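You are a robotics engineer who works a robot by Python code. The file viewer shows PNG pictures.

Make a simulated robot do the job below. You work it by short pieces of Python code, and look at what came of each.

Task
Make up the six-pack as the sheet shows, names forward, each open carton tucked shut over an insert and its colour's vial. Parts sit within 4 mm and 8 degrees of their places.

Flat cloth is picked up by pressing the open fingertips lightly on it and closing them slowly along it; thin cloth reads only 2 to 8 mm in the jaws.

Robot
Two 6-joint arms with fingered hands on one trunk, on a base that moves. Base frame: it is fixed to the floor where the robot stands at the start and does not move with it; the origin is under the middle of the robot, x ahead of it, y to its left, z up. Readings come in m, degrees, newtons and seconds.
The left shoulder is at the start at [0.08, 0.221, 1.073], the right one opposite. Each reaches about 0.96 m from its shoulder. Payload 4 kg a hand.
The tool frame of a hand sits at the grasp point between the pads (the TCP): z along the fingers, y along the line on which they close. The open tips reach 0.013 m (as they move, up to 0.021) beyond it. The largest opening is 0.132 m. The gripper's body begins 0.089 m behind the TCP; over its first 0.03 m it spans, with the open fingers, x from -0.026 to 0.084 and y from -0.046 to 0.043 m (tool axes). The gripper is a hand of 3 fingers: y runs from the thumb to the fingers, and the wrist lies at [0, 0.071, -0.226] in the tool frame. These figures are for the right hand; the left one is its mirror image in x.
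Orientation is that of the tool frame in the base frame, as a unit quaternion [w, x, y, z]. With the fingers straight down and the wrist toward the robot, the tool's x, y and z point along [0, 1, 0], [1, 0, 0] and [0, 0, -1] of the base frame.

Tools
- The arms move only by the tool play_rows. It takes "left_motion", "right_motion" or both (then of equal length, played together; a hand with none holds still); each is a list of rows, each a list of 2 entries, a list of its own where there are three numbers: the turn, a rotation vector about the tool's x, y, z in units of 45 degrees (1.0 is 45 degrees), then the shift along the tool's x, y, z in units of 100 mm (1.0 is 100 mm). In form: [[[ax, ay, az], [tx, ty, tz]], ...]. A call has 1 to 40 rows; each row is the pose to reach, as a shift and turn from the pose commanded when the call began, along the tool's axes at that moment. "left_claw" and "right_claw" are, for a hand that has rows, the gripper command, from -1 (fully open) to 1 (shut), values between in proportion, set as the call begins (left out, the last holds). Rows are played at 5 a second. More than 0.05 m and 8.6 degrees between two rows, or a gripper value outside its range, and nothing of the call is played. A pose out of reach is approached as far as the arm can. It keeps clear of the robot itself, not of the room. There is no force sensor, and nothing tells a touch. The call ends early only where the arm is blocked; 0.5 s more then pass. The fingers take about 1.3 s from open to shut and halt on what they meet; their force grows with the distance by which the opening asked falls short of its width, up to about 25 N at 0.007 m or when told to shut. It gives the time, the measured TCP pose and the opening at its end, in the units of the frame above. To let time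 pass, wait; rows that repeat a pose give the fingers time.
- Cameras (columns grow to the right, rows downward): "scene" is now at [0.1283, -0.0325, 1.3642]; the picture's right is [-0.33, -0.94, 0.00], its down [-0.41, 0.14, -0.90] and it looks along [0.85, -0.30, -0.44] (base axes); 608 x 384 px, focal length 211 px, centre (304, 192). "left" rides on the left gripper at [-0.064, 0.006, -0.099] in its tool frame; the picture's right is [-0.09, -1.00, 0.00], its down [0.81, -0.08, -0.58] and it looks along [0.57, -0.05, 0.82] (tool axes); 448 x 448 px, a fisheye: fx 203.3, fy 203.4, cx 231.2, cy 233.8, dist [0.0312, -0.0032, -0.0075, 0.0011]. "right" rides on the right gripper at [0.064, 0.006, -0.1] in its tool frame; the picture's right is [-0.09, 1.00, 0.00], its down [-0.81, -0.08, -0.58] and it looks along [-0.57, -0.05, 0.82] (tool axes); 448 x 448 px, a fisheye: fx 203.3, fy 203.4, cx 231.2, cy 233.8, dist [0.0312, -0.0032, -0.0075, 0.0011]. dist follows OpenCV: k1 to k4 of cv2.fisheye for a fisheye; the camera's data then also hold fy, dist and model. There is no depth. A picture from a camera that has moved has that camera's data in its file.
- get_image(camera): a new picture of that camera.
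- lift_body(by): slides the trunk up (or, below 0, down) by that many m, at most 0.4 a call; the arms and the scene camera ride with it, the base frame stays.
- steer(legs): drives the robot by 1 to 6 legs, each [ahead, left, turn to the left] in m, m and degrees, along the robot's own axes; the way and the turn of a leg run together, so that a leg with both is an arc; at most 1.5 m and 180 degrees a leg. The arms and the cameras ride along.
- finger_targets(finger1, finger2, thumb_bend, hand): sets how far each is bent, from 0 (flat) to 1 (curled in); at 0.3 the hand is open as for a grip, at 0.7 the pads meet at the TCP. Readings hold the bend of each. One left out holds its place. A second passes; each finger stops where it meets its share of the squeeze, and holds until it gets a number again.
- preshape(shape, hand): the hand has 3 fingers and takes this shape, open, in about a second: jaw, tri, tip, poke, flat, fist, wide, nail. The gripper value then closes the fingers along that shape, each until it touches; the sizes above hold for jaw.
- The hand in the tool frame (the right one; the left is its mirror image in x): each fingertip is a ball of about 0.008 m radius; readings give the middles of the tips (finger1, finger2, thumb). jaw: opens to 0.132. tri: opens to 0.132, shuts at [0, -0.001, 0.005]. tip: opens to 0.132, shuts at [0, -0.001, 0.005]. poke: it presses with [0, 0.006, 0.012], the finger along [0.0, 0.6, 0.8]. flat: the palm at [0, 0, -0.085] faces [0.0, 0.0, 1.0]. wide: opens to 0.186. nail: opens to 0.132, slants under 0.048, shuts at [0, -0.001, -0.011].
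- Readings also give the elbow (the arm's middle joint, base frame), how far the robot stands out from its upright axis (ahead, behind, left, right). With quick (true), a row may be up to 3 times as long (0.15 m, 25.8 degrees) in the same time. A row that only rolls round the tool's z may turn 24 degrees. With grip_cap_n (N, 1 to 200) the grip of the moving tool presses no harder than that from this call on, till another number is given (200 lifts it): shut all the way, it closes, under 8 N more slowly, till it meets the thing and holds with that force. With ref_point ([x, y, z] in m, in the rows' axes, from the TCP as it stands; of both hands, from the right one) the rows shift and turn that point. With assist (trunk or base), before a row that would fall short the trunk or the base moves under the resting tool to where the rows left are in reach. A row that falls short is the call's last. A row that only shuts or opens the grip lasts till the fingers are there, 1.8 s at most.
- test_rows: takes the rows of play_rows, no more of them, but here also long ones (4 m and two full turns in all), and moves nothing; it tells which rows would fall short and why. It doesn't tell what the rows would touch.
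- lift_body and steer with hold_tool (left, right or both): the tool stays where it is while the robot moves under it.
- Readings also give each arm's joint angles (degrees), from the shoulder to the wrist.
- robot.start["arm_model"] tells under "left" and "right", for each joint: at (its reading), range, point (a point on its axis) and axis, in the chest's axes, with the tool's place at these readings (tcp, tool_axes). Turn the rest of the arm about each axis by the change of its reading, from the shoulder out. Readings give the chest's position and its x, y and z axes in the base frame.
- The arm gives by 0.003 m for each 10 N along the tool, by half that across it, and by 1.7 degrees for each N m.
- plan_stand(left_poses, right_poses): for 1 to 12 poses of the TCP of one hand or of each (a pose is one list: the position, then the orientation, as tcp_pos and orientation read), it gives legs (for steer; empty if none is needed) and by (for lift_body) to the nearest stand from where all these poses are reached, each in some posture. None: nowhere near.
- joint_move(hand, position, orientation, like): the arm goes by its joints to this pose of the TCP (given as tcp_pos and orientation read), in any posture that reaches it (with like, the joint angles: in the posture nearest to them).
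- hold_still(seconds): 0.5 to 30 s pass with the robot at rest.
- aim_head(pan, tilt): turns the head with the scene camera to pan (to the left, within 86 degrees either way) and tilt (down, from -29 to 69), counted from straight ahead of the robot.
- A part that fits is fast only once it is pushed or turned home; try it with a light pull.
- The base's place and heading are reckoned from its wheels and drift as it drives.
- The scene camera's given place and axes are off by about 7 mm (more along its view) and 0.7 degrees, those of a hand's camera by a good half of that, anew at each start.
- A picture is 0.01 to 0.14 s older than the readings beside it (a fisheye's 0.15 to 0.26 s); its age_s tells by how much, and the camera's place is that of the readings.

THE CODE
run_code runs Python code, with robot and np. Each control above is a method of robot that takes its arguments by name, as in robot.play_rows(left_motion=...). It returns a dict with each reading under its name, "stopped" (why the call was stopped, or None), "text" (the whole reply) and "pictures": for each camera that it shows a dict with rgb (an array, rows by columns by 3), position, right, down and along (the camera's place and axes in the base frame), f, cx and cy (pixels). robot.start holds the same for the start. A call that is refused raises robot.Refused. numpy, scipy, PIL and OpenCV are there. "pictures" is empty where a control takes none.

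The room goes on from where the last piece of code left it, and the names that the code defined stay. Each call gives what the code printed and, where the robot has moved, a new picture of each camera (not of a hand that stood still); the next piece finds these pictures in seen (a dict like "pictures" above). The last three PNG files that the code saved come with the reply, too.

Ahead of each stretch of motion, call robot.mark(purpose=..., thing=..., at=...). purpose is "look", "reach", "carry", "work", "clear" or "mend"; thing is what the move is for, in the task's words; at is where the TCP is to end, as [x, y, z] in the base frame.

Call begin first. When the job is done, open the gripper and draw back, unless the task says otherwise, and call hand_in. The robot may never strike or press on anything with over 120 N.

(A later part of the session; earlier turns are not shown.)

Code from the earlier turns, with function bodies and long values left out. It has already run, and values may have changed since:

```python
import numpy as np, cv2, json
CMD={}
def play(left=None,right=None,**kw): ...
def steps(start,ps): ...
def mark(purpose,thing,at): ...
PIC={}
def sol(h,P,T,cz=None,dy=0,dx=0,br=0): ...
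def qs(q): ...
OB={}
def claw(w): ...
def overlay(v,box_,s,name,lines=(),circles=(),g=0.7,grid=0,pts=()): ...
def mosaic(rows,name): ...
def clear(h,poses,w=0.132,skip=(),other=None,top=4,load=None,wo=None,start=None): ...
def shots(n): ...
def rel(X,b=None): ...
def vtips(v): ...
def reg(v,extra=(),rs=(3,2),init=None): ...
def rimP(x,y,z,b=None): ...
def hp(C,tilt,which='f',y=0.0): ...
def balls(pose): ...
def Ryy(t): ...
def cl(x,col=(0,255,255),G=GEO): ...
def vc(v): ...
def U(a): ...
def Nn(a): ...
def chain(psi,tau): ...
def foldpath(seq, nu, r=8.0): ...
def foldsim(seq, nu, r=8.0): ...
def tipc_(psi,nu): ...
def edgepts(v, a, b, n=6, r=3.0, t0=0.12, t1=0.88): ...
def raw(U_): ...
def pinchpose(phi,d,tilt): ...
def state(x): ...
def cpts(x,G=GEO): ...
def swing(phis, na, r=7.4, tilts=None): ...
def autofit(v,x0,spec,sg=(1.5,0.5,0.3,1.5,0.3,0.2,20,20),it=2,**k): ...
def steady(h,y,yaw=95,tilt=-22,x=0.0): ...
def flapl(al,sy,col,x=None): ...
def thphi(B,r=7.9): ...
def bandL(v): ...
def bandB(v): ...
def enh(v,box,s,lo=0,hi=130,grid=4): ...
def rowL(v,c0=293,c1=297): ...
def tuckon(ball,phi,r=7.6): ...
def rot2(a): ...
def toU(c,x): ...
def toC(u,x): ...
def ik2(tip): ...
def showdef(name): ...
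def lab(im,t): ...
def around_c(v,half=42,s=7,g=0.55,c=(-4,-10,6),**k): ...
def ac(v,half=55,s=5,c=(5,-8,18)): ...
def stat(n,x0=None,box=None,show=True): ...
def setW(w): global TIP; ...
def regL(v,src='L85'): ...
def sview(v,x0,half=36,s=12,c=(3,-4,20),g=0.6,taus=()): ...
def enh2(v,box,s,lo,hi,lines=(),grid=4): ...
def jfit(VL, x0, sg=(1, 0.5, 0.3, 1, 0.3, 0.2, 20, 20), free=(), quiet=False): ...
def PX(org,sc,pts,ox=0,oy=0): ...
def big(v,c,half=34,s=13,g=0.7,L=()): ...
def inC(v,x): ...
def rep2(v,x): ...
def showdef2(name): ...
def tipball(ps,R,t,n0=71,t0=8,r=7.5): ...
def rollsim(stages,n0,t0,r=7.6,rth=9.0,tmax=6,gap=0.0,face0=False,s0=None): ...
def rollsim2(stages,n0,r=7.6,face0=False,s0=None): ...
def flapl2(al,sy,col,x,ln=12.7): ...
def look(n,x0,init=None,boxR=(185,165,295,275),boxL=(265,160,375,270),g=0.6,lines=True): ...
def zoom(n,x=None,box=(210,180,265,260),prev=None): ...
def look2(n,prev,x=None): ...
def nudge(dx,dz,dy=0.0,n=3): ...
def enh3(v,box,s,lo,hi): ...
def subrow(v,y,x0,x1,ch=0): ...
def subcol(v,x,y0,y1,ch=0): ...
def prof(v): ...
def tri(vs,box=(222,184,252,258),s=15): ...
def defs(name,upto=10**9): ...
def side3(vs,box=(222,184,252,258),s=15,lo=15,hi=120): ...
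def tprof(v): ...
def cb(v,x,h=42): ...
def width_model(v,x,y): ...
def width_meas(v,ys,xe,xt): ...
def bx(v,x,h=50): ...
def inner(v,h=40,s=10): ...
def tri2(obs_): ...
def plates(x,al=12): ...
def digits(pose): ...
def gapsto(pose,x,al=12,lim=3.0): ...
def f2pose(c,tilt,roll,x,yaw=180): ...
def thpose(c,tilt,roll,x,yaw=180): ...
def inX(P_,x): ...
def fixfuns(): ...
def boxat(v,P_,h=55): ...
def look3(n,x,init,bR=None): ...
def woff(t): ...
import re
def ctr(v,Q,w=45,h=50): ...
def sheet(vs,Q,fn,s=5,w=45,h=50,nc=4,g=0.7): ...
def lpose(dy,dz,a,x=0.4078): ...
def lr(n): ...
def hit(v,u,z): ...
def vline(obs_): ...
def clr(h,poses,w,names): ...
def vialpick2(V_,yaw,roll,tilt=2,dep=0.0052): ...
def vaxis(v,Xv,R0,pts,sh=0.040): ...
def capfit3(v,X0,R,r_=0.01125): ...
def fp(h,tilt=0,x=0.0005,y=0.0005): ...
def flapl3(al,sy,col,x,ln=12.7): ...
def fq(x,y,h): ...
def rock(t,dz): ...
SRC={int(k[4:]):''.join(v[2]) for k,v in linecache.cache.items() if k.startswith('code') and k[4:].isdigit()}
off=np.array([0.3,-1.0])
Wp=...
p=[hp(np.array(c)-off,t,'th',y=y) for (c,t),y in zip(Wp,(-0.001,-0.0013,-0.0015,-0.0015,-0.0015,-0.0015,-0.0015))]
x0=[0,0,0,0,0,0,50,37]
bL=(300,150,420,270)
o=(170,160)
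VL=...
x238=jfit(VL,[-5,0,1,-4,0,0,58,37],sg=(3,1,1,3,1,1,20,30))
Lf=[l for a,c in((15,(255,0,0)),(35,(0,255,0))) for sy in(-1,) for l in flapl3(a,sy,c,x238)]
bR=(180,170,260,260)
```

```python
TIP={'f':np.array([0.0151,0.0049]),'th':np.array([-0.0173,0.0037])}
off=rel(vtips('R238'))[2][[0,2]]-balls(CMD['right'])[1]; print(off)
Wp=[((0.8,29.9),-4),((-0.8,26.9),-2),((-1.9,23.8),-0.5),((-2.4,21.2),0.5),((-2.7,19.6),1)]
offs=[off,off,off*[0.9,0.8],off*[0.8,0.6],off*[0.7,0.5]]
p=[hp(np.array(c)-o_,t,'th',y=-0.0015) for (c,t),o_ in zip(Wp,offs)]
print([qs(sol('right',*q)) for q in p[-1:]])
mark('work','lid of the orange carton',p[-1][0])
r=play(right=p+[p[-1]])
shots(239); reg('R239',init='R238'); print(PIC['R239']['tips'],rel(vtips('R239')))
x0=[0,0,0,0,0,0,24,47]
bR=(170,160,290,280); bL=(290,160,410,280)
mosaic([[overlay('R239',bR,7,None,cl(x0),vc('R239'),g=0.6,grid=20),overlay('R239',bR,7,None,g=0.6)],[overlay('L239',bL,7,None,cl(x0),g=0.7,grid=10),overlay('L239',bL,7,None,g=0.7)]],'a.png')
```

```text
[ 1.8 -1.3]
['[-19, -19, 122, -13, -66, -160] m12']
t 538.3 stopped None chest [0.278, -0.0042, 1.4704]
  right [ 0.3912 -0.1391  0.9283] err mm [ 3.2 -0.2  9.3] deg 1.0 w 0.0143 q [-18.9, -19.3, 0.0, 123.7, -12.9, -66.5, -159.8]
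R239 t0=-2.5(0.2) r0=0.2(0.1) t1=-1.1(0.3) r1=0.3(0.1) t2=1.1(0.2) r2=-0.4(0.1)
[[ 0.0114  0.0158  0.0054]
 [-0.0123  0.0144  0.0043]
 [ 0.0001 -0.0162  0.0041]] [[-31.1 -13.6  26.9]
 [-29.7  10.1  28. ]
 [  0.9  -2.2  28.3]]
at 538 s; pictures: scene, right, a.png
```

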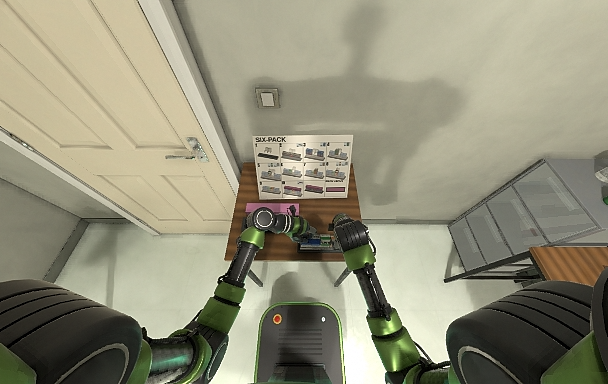

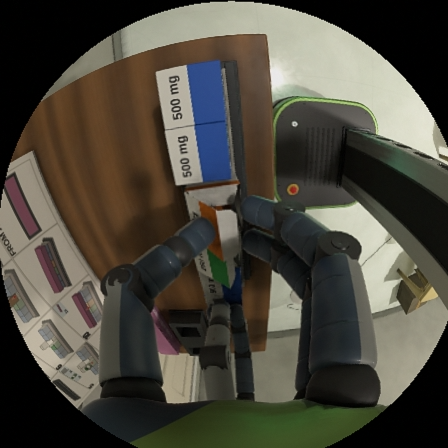

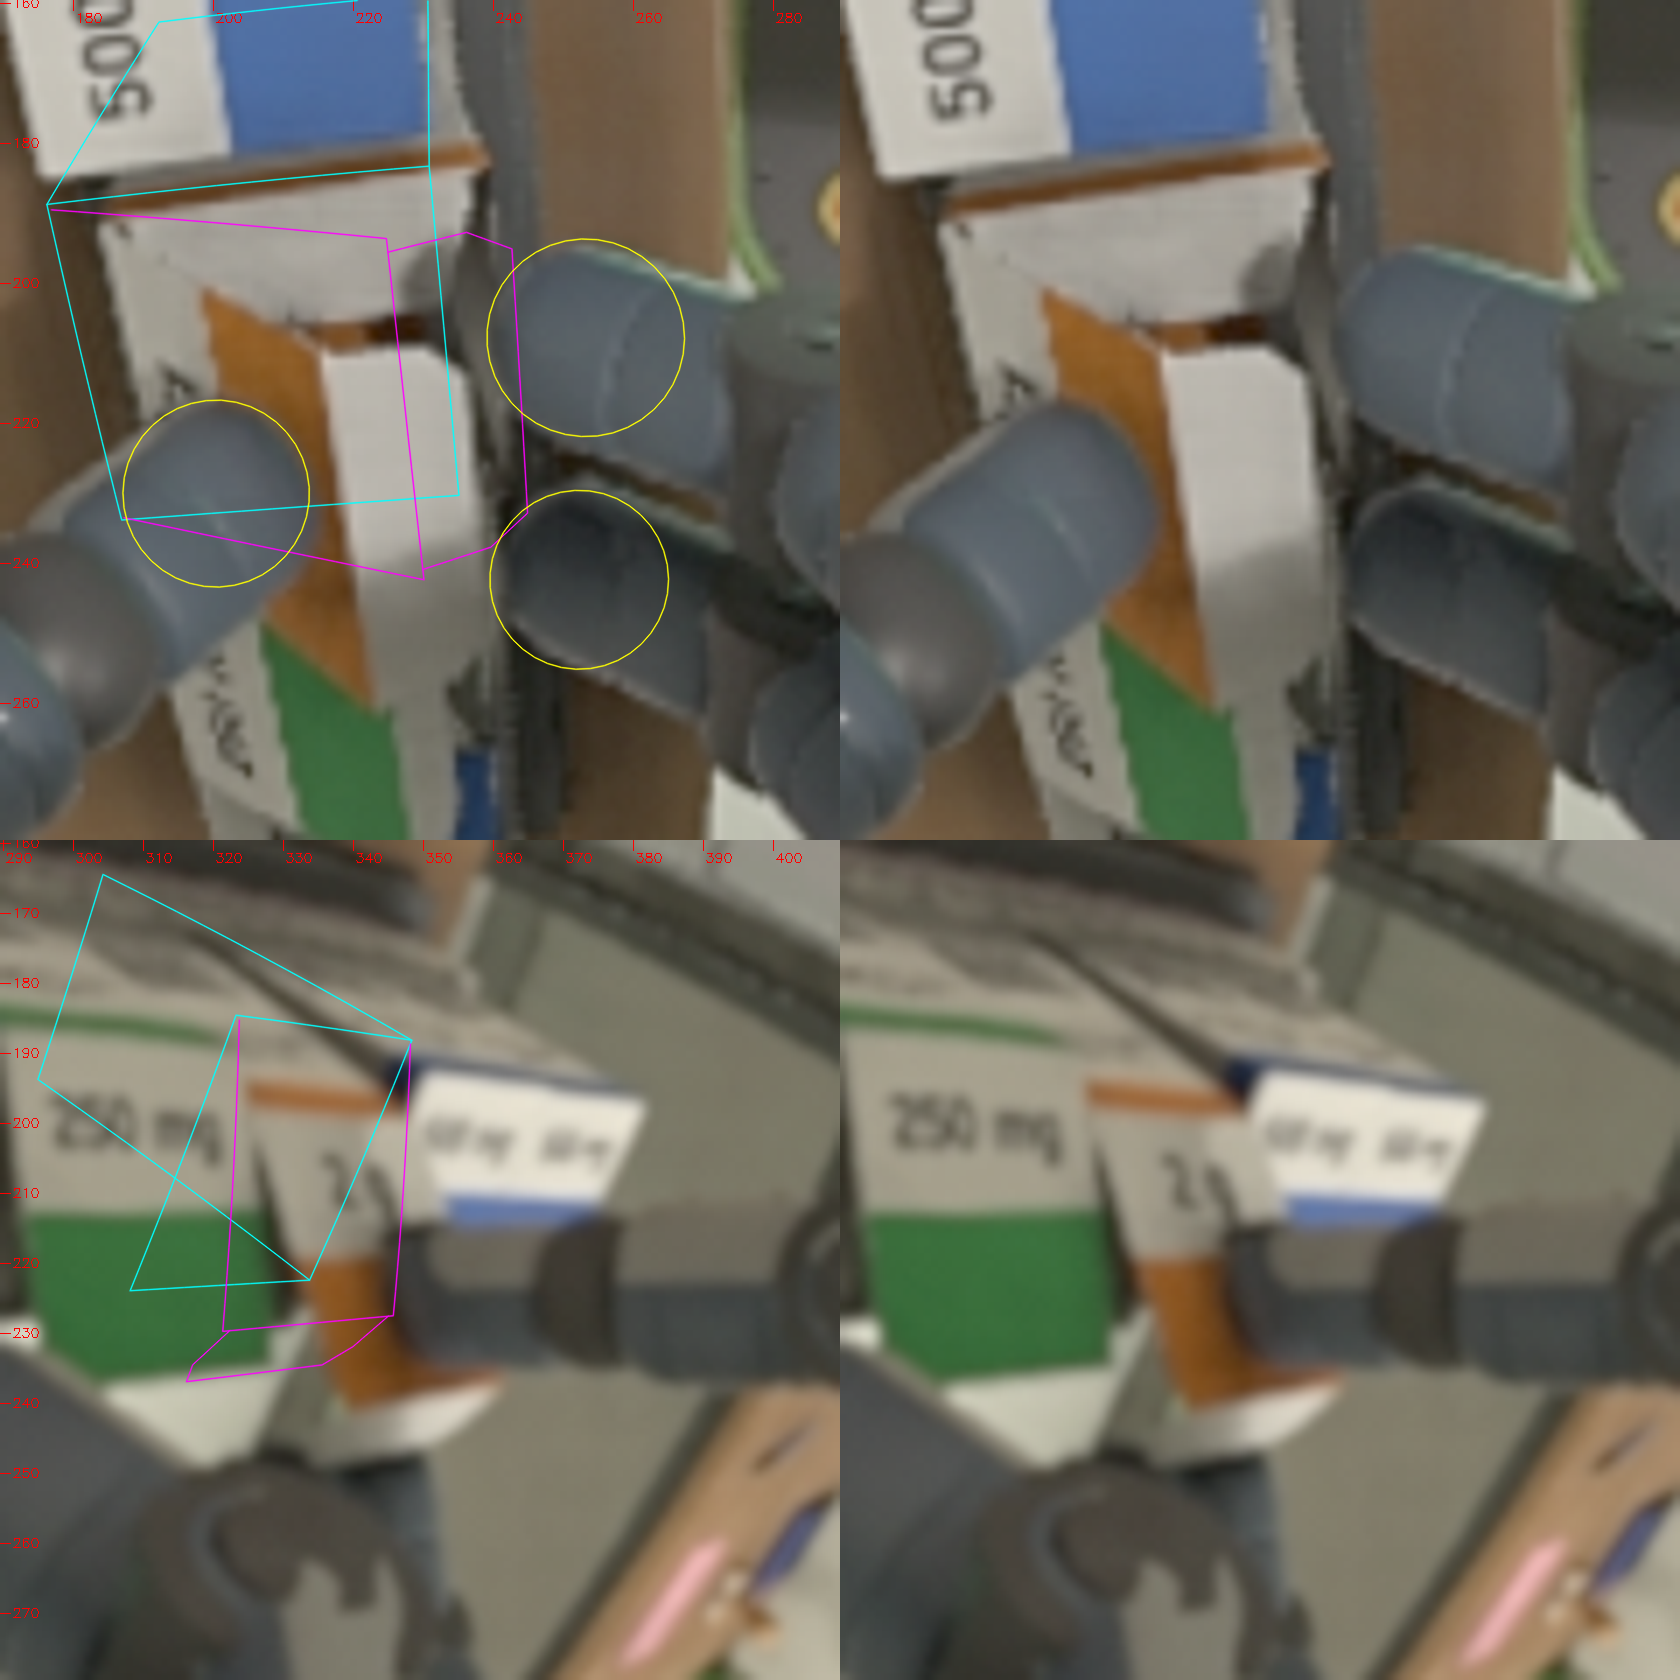

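```python
TIP={'f':np.array([0.0151,0.0049]),'th':np.array([-0.0165,0.0040])}
Wp=[((-0.5,25),0),((2,30),-1.5),((7,34),-3),((12.5,36.5),-4.5),((17,37.5),-6)]
p=[hp(np.array(c)-off*0.5,t,'th',y=-0.0015) for c,t in Wp]
mark('mend','lid of the orange carton',p[-1][0])
r=play(right=p+[p[-1]])
shots(240); reg('R240',init='R238'); print(PIC['R240']['tips'],rel(vtips('R240')))
x0=[0,0,0,0,0,0,70,47]
bR=(170,160,290,280); bL=(290,160,410,280)
Lf=[l for a,c in((15,(255,0,0)),(35,(0,255,0))) for sy in(-1,1) for l in flapl3(a,sy,c,x0)]
mosaic([[overlay('R240',bR,7,None,cl(x0)+Lf,vc('R240'),g=0.6,grid=20),overlay('R240',bR,7,None,g=0.6)],[overlay('L240',bL,7,None,cl(x0)+Lf,g=0.7,grid=10),overlay('L240',bL,7,None,g=0.7)]],'a.png')
```

```text
t 540.1 stopped None chest [0.2784, -0.0037, 1.4717]
  right [ 0.4067 -0.1397  0.9342] err mm [-1.7 -0.9 -1. ] deg 0.5 w 0.0139 q [-19.1, -20.5, 0.0, 124.3, -15.3, -60.5, -158.5]
R240 t0=-1.8(0.2) r0=0.2(0.1) t1=0.1(0.3) r1=0.1(0.1) t2=1.8(0.2) r2=-0.1(0.1)
[[ 0.0114  0.0158  0.0054]
 [-0.0123  0.0144  0.0043]
 [ 0.0001 -0.0162  0.0041]] [[-15.1 -14.   31.9]
 [-13.8   9.7  33.3]
 [ 16.6  -2.7  36.6]]
at 540 s; pictures: scene, right, a.png
```

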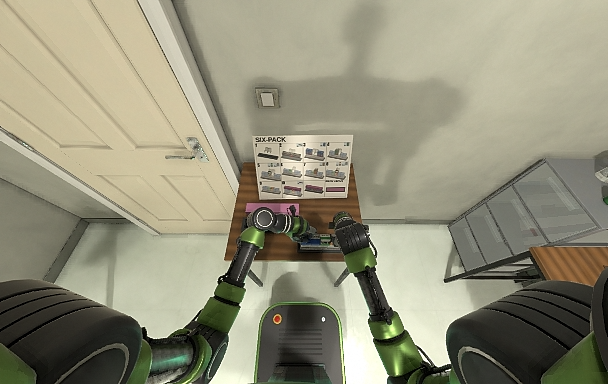

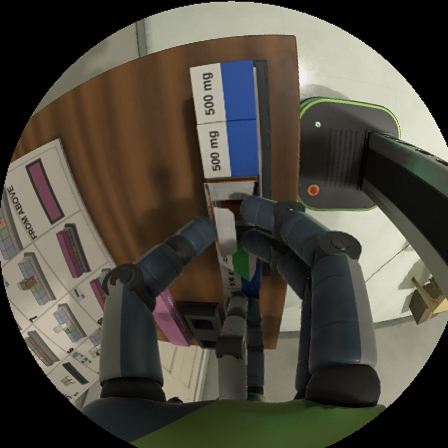

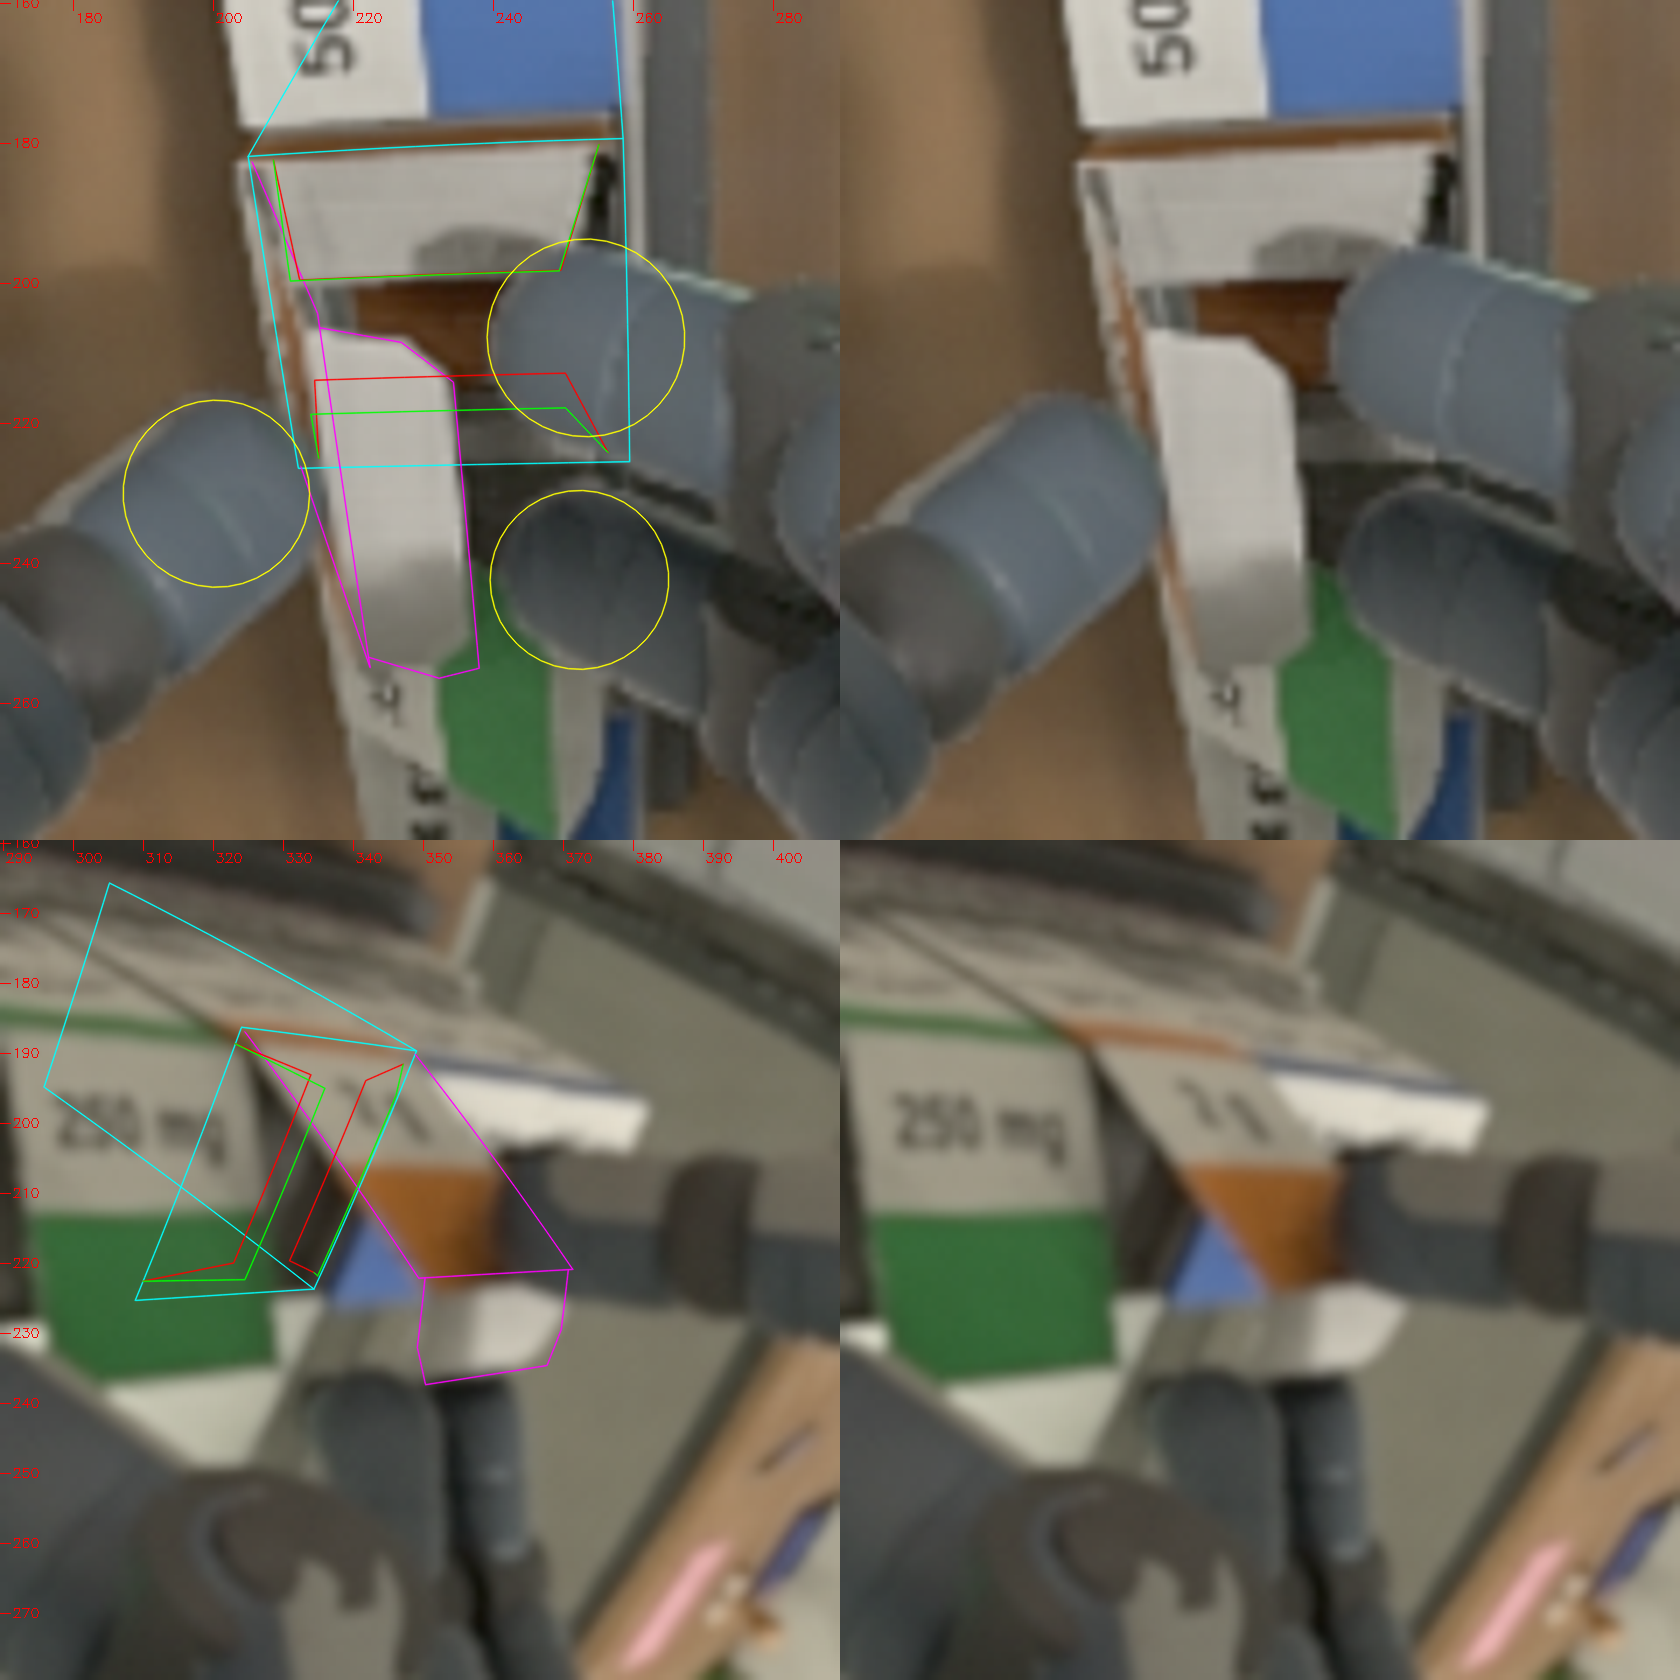

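```python
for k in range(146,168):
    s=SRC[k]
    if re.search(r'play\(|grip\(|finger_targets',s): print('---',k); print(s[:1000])
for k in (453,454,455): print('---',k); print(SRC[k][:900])
sheet(['R233','R234','R240','R76','R77','R78','R79','R80','R81','R82','R84','R85'],rimP(0,0,0.004),'a.png',s=5,w=48,h=48)
```

```text
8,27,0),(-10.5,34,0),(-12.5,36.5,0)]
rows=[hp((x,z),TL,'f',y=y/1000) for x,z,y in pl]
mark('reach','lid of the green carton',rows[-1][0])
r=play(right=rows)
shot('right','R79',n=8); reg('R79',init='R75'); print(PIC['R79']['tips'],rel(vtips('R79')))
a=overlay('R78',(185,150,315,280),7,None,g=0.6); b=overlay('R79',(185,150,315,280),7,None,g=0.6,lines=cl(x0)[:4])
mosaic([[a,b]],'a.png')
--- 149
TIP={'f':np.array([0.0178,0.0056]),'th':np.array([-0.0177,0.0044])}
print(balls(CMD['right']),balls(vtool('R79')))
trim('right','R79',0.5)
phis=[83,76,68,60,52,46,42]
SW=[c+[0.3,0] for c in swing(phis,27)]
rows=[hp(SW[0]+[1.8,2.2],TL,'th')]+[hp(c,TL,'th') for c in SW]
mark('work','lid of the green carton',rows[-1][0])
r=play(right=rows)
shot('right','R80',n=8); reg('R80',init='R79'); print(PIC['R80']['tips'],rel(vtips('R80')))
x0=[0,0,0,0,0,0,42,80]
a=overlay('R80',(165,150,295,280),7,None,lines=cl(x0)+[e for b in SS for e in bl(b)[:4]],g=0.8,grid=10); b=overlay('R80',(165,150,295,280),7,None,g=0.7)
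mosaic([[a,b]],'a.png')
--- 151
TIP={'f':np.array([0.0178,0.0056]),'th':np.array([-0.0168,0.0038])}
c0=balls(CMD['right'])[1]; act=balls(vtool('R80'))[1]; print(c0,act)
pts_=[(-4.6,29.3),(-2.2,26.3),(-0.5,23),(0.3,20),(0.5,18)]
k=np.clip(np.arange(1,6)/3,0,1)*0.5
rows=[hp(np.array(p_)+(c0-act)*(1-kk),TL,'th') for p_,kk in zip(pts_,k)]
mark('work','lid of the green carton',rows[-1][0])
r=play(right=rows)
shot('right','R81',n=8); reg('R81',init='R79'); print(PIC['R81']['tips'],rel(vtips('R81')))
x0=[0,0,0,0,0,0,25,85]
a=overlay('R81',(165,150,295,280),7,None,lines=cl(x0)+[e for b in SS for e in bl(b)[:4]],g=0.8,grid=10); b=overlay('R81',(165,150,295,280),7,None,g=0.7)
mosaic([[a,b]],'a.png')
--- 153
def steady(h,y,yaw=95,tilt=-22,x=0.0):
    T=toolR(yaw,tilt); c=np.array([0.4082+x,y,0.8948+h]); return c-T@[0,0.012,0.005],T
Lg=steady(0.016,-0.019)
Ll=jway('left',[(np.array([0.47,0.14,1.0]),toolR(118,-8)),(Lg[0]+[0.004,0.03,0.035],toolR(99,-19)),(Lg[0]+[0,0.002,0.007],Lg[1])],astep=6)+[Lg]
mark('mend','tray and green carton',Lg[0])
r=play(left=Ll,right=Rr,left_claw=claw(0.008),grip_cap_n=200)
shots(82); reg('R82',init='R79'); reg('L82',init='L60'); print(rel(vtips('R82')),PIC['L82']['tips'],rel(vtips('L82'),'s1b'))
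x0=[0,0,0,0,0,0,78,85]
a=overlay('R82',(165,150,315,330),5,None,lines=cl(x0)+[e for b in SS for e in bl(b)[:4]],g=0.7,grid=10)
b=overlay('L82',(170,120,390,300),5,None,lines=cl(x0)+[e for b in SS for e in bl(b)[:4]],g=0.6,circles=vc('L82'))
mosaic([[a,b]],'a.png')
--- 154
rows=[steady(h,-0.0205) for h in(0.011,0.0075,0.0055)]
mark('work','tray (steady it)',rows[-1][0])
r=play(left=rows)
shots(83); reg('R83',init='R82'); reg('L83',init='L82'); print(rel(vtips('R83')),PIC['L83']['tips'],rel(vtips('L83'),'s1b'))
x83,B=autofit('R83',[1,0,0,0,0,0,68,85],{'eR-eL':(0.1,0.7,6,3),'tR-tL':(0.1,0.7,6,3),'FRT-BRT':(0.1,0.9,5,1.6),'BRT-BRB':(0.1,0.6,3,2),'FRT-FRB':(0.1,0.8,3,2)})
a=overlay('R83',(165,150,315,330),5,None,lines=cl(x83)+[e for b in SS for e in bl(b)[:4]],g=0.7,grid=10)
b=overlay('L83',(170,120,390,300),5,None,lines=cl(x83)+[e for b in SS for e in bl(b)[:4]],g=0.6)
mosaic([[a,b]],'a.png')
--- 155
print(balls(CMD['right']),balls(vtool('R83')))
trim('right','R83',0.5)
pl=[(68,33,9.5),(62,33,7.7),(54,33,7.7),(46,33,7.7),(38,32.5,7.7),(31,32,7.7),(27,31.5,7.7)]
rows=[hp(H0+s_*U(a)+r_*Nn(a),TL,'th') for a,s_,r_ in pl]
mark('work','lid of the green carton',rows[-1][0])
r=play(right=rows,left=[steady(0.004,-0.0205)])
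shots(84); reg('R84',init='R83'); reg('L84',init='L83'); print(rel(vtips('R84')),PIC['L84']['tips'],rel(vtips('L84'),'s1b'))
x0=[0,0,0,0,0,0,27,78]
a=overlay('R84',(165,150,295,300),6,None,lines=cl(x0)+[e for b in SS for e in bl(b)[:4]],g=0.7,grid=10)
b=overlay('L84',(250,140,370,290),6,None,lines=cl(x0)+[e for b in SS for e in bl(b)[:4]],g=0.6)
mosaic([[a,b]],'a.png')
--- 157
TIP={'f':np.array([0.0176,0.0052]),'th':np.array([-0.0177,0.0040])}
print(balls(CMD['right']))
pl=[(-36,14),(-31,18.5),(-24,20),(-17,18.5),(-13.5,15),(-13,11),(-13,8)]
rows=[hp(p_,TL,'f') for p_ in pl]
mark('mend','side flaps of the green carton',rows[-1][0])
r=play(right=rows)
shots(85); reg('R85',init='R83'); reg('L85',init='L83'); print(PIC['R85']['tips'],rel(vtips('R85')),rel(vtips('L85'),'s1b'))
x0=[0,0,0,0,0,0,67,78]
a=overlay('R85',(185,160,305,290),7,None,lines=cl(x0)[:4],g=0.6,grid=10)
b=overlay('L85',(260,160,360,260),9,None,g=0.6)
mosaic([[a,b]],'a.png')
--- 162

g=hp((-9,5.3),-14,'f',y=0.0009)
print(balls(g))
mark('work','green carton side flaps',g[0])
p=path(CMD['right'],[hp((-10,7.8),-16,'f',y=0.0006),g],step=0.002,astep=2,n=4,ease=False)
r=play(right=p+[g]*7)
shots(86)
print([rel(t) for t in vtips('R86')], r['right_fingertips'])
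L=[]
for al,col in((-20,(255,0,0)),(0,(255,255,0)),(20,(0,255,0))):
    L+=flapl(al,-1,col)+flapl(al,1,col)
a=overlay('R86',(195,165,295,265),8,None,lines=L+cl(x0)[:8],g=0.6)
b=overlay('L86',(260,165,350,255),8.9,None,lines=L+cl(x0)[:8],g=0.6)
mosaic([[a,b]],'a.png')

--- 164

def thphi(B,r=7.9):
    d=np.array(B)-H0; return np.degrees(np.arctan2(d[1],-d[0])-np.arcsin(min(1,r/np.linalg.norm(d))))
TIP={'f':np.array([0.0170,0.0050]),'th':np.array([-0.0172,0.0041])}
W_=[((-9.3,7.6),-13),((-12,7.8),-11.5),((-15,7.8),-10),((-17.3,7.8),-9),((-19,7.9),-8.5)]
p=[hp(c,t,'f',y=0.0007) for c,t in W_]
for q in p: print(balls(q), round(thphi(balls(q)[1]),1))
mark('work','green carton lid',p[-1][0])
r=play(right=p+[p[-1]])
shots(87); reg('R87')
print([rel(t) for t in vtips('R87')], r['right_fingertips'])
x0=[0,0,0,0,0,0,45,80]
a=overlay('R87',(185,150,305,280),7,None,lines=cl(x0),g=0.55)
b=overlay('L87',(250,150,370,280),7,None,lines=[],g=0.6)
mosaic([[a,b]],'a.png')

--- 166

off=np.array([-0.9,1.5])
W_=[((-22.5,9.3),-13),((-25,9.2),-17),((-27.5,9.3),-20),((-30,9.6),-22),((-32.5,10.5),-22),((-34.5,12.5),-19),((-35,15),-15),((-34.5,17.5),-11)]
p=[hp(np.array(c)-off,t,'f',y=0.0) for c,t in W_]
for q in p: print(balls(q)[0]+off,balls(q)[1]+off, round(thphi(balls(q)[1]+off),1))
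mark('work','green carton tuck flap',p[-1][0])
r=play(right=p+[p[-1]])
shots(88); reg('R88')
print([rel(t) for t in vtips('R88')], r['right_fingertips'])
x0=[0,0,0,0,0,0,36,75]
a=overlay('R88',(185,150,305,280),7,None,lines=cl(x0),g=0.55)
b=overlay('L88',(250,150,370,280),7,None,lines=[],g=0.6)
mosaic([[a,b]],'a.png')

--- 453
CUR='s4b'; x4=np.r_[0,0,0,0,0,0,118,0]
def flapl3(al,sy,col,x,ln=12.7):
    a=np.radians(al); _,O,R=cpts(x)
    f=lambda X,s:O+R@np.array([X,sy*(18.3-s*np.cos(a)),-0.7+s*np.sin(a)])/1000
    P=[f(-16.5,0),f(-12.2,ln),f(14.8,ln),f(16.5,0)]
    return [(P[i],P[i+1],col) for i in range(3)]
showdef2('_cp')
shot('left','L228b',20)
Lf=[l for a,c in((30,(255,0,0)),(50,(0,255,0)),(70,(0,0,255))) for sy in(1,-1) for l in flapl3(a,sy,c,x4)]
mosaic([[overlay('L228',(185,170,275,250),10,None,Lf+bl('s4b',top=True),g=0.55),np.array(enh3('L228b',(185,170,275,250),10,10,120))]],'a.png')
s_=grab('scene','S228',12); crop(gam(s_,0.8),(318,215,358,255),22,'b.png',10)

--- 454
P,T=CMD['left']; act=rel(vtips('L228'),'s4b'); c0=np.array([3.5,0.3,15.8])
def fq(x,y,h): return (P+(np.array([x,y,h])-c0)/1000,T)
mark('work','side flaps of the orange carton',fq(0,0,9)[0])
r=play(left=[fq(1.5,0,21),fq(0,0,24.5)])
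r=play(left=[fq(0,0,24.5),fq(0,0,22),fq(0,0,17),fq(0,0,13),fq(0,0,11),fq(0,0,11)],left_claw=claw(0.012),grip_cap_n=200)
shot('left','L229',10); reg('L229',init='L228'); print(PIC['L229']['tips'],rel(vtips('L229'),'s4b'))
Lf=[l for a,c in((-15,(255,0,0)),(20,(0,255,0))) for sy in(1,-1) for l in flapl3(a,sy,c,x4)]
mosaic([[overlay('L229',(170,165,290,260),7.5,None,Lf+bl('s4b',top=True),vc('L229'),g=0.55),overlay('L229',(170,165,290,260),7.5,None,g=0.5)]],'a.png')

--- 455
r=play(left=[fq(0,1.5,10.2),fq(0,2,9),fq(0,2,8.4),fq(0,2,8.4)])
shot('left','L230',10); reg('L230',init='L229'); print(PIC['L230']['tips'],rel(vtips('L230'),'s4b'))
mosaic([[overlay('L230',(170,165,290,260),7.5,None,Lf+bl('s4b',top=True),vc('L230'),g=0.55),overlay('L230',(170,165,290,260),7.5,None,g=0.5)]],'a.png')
at 540 s; pictures: a.png
```

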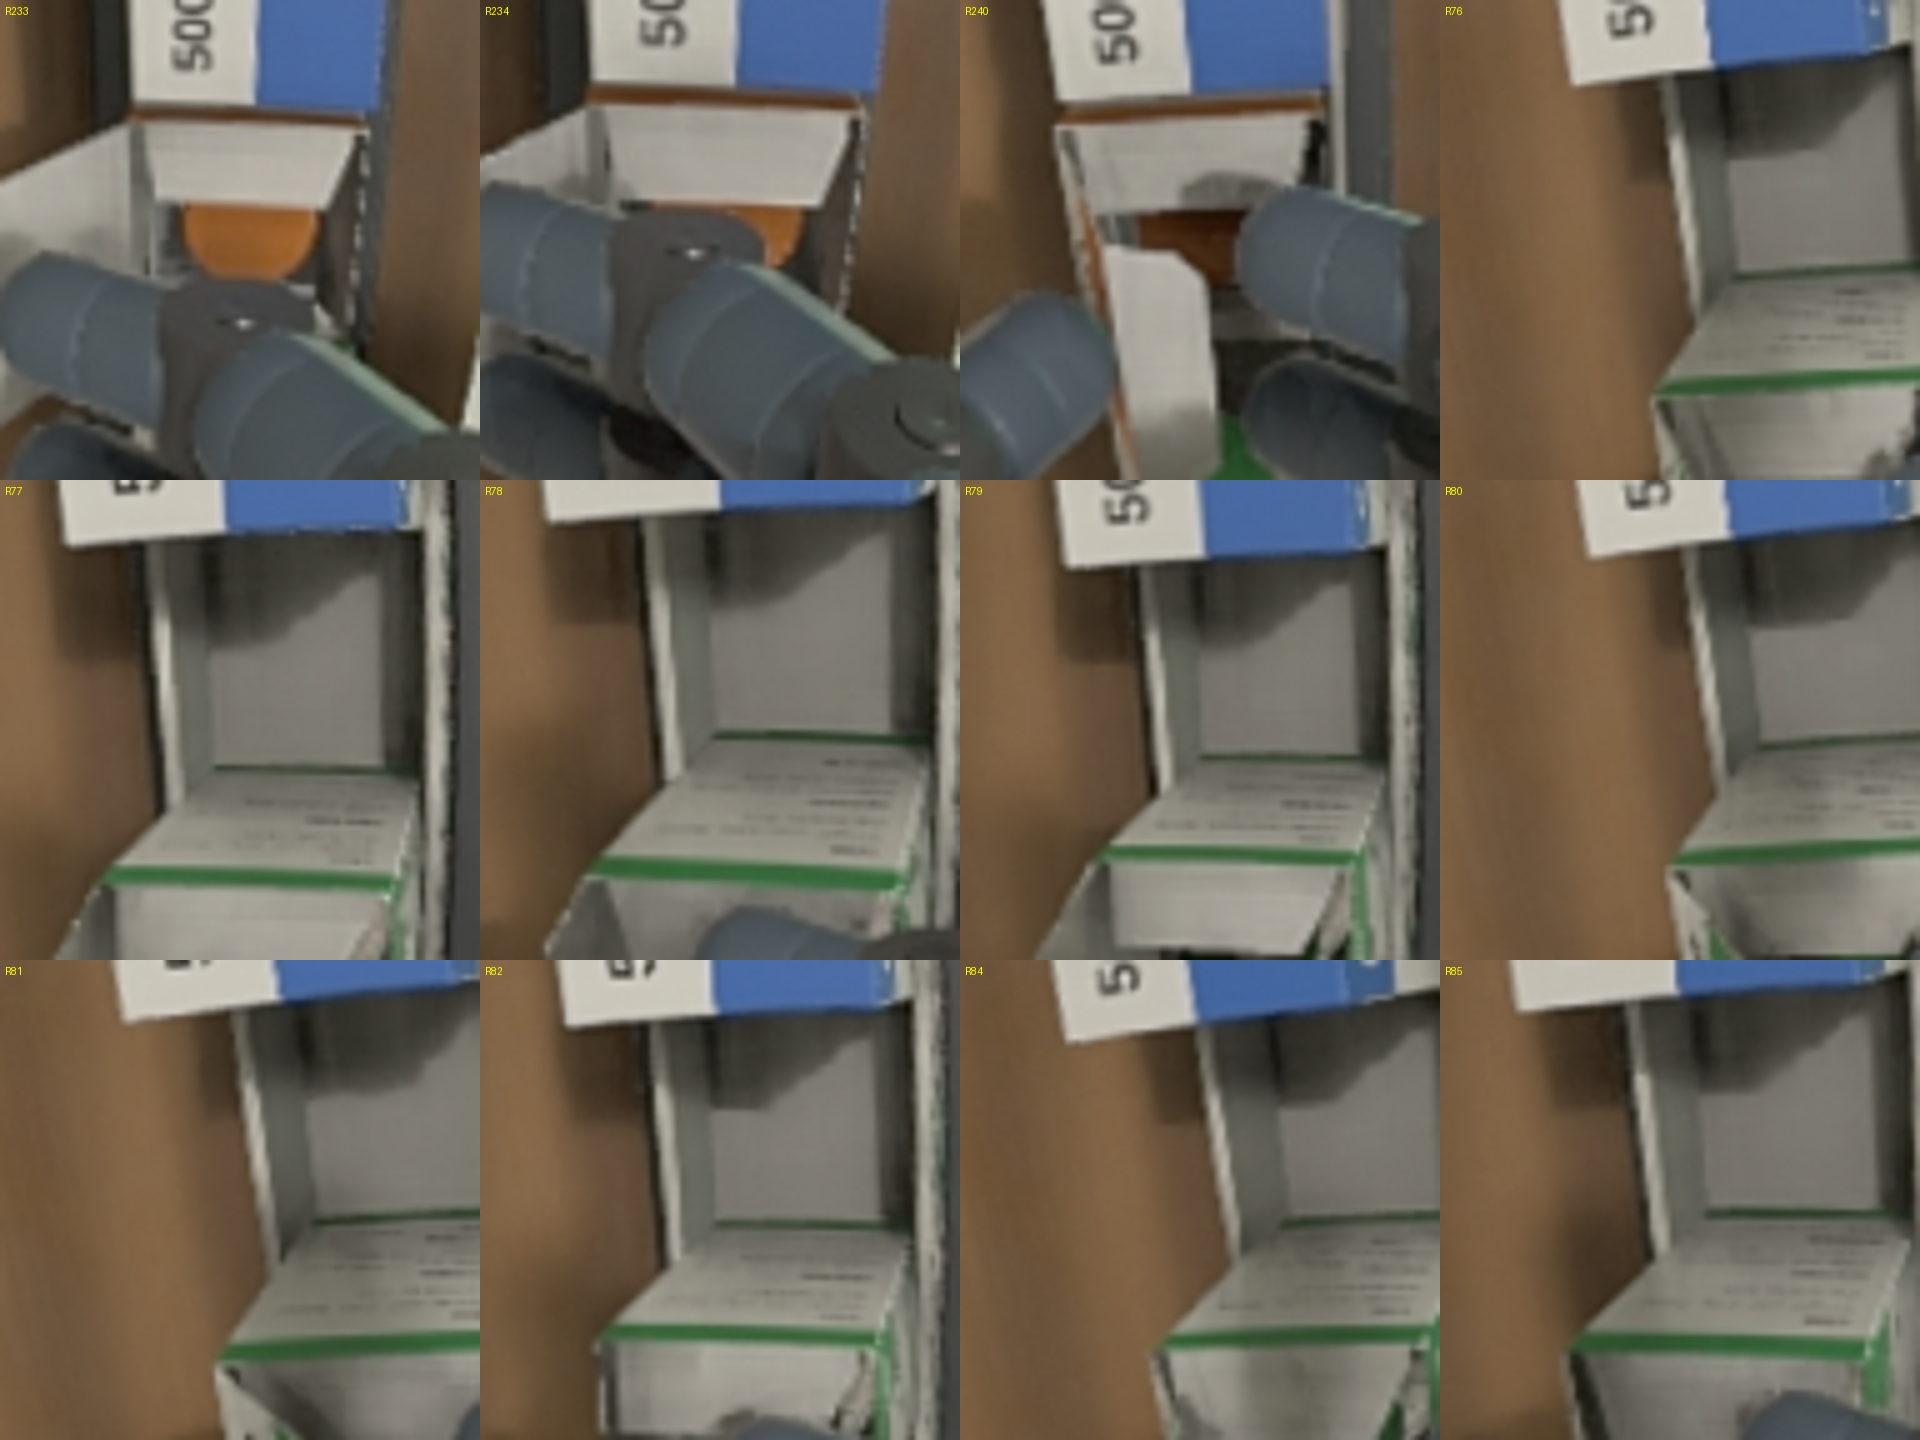

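```python
TIP={'f':np.array([0.0151,0.0049]),'th':np.array([-0.0163,0.0040])}
act=rel(vtips('R240')); off=act[:2,[0,2]].mean(0)-balls(CMD['right'])[0]; print(off)
Wp=[((-13.5,27),-8.5),((-12,21),-11),((-10.5,15.5),-13),((-9.5,11.5),-14),((-9.2,9.3),-14),((-9,8.2),-14)]
o2=np.array([0.3,0.3])
p=[hp(np.array(c)-(off+(o2-off)*min(1,(i+1)/3)),t,'f',y=-0.0003) for i,(c,t) in enumerate(Wp)]
for (c,t) in Wp:
    q=hp(c,t,'f',y=-0.001); b=balls(q); ph=min(78,thphi(b[1],8.3)); print(b,round(ph),{k:float(v) for k,v in gapsto(q,np.r_[np.zeros(6),ph,50],al=25,lim=3).items()})
mark('mend','side flaps of the orange carton',p[-1][0])
r=play(right=p+[p[-1]])
shots(241); reg('R241',init='R240'); print(PIC['R241']['tips'],rel(vtips('R241')))
x0=[0,0,0,0,0,0,70,50]
bR=(180,160,300,280); bL=(290,160,410,280)
Lf=[l for a,c in((-15,(255,0,0)),(15,(0,255,0))) for sy in(-1,1) for l in flapl3(a,sy,c,x0)]
mosaic([[overlay('R241',bR,7,None,cl(x0)+Lf,vc('R241'),g=0.6,grid=20),overlay('R241',bR,7,None,g=0.6)],[overlay('L241',bL,7,None,cl(x0)+Lf,g=0.7,grid=10),overlay('L241',bL,7,None,g=0.7)]],'a.png')
```

```text
[ 0.75 -1.4 ]
[array([-13.5,  27. ]), array([17.4, 32.5])] 73 {'th-lid': 1.2, 'th-tuck': 3.0}
[array([-12.,  21.]), array([18.6, 27.9])] 73 {'th-lid': 1.2}
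[array([-10.5,  15.5]), array([19.9, 23.4])] 72 {'f1nail-flap': 1.3, 'f2nail-flap': 0.3, 'th-lid': 1.2}
[array([-9.5, 11.5]), array([20.7, 20. ])] 72 {'f1nail-rim': 2.0, 'f1-flap': 1.8, 'f1nail-flap': 0.0, 'f2-flap': 0.9, 'f2nail-flap': 0.1, 'th-lid': 1.2}
[array([-9.2,  9.3]), array([21. , 17.8])] 70 {'f1nail-rim': 1.5, 'f1-flap': -0.3, 'f1nail-flap': 0.1, 'f2-flap': -1.1, 'f2nail-flap': 0.7, 'th-lid': 1.2}
[array([-9. ,  8.2]), array([21.2, 16.7])] 69 {'f1nail-rim': 2.0, 'f1-flap': -1.2, 'f1nail-flap': 1.2, 'f2-flap': -2.1, 'f2nail-flap': 1.8, 'th-lid': 1.2}
t 542.1 stopped None chest [0.2783, -0.0044, 1.4702]
  right [ 0.4116 -0.1402  0.9101] err mm [-1.7 -2.5 -1. ] deg 0.3 w 0.0138 q [-21.6, -24.5, 0.0, 120.7, -23.8, -46.9, -149.9]
R241 t0=-2.5(0.2) r0=0.1(0.1) t1=-0.8(0.2) r1=0.3(0.1) t2=0.7(0.2) r2=-0.0(0.1)
[[ 0.0122  0.0148  0.0043]
 [-0.0123  0.0144  0.0043]
 [ 0.0001 -0.0162  0.0041]] [[ -8.9 -14.2   8.4]
 [ -8.5  10.3   8.6]
 [ 21.2  -2.1  16. ]]
at 542 s; pictures: scene, right, left, a.png
```

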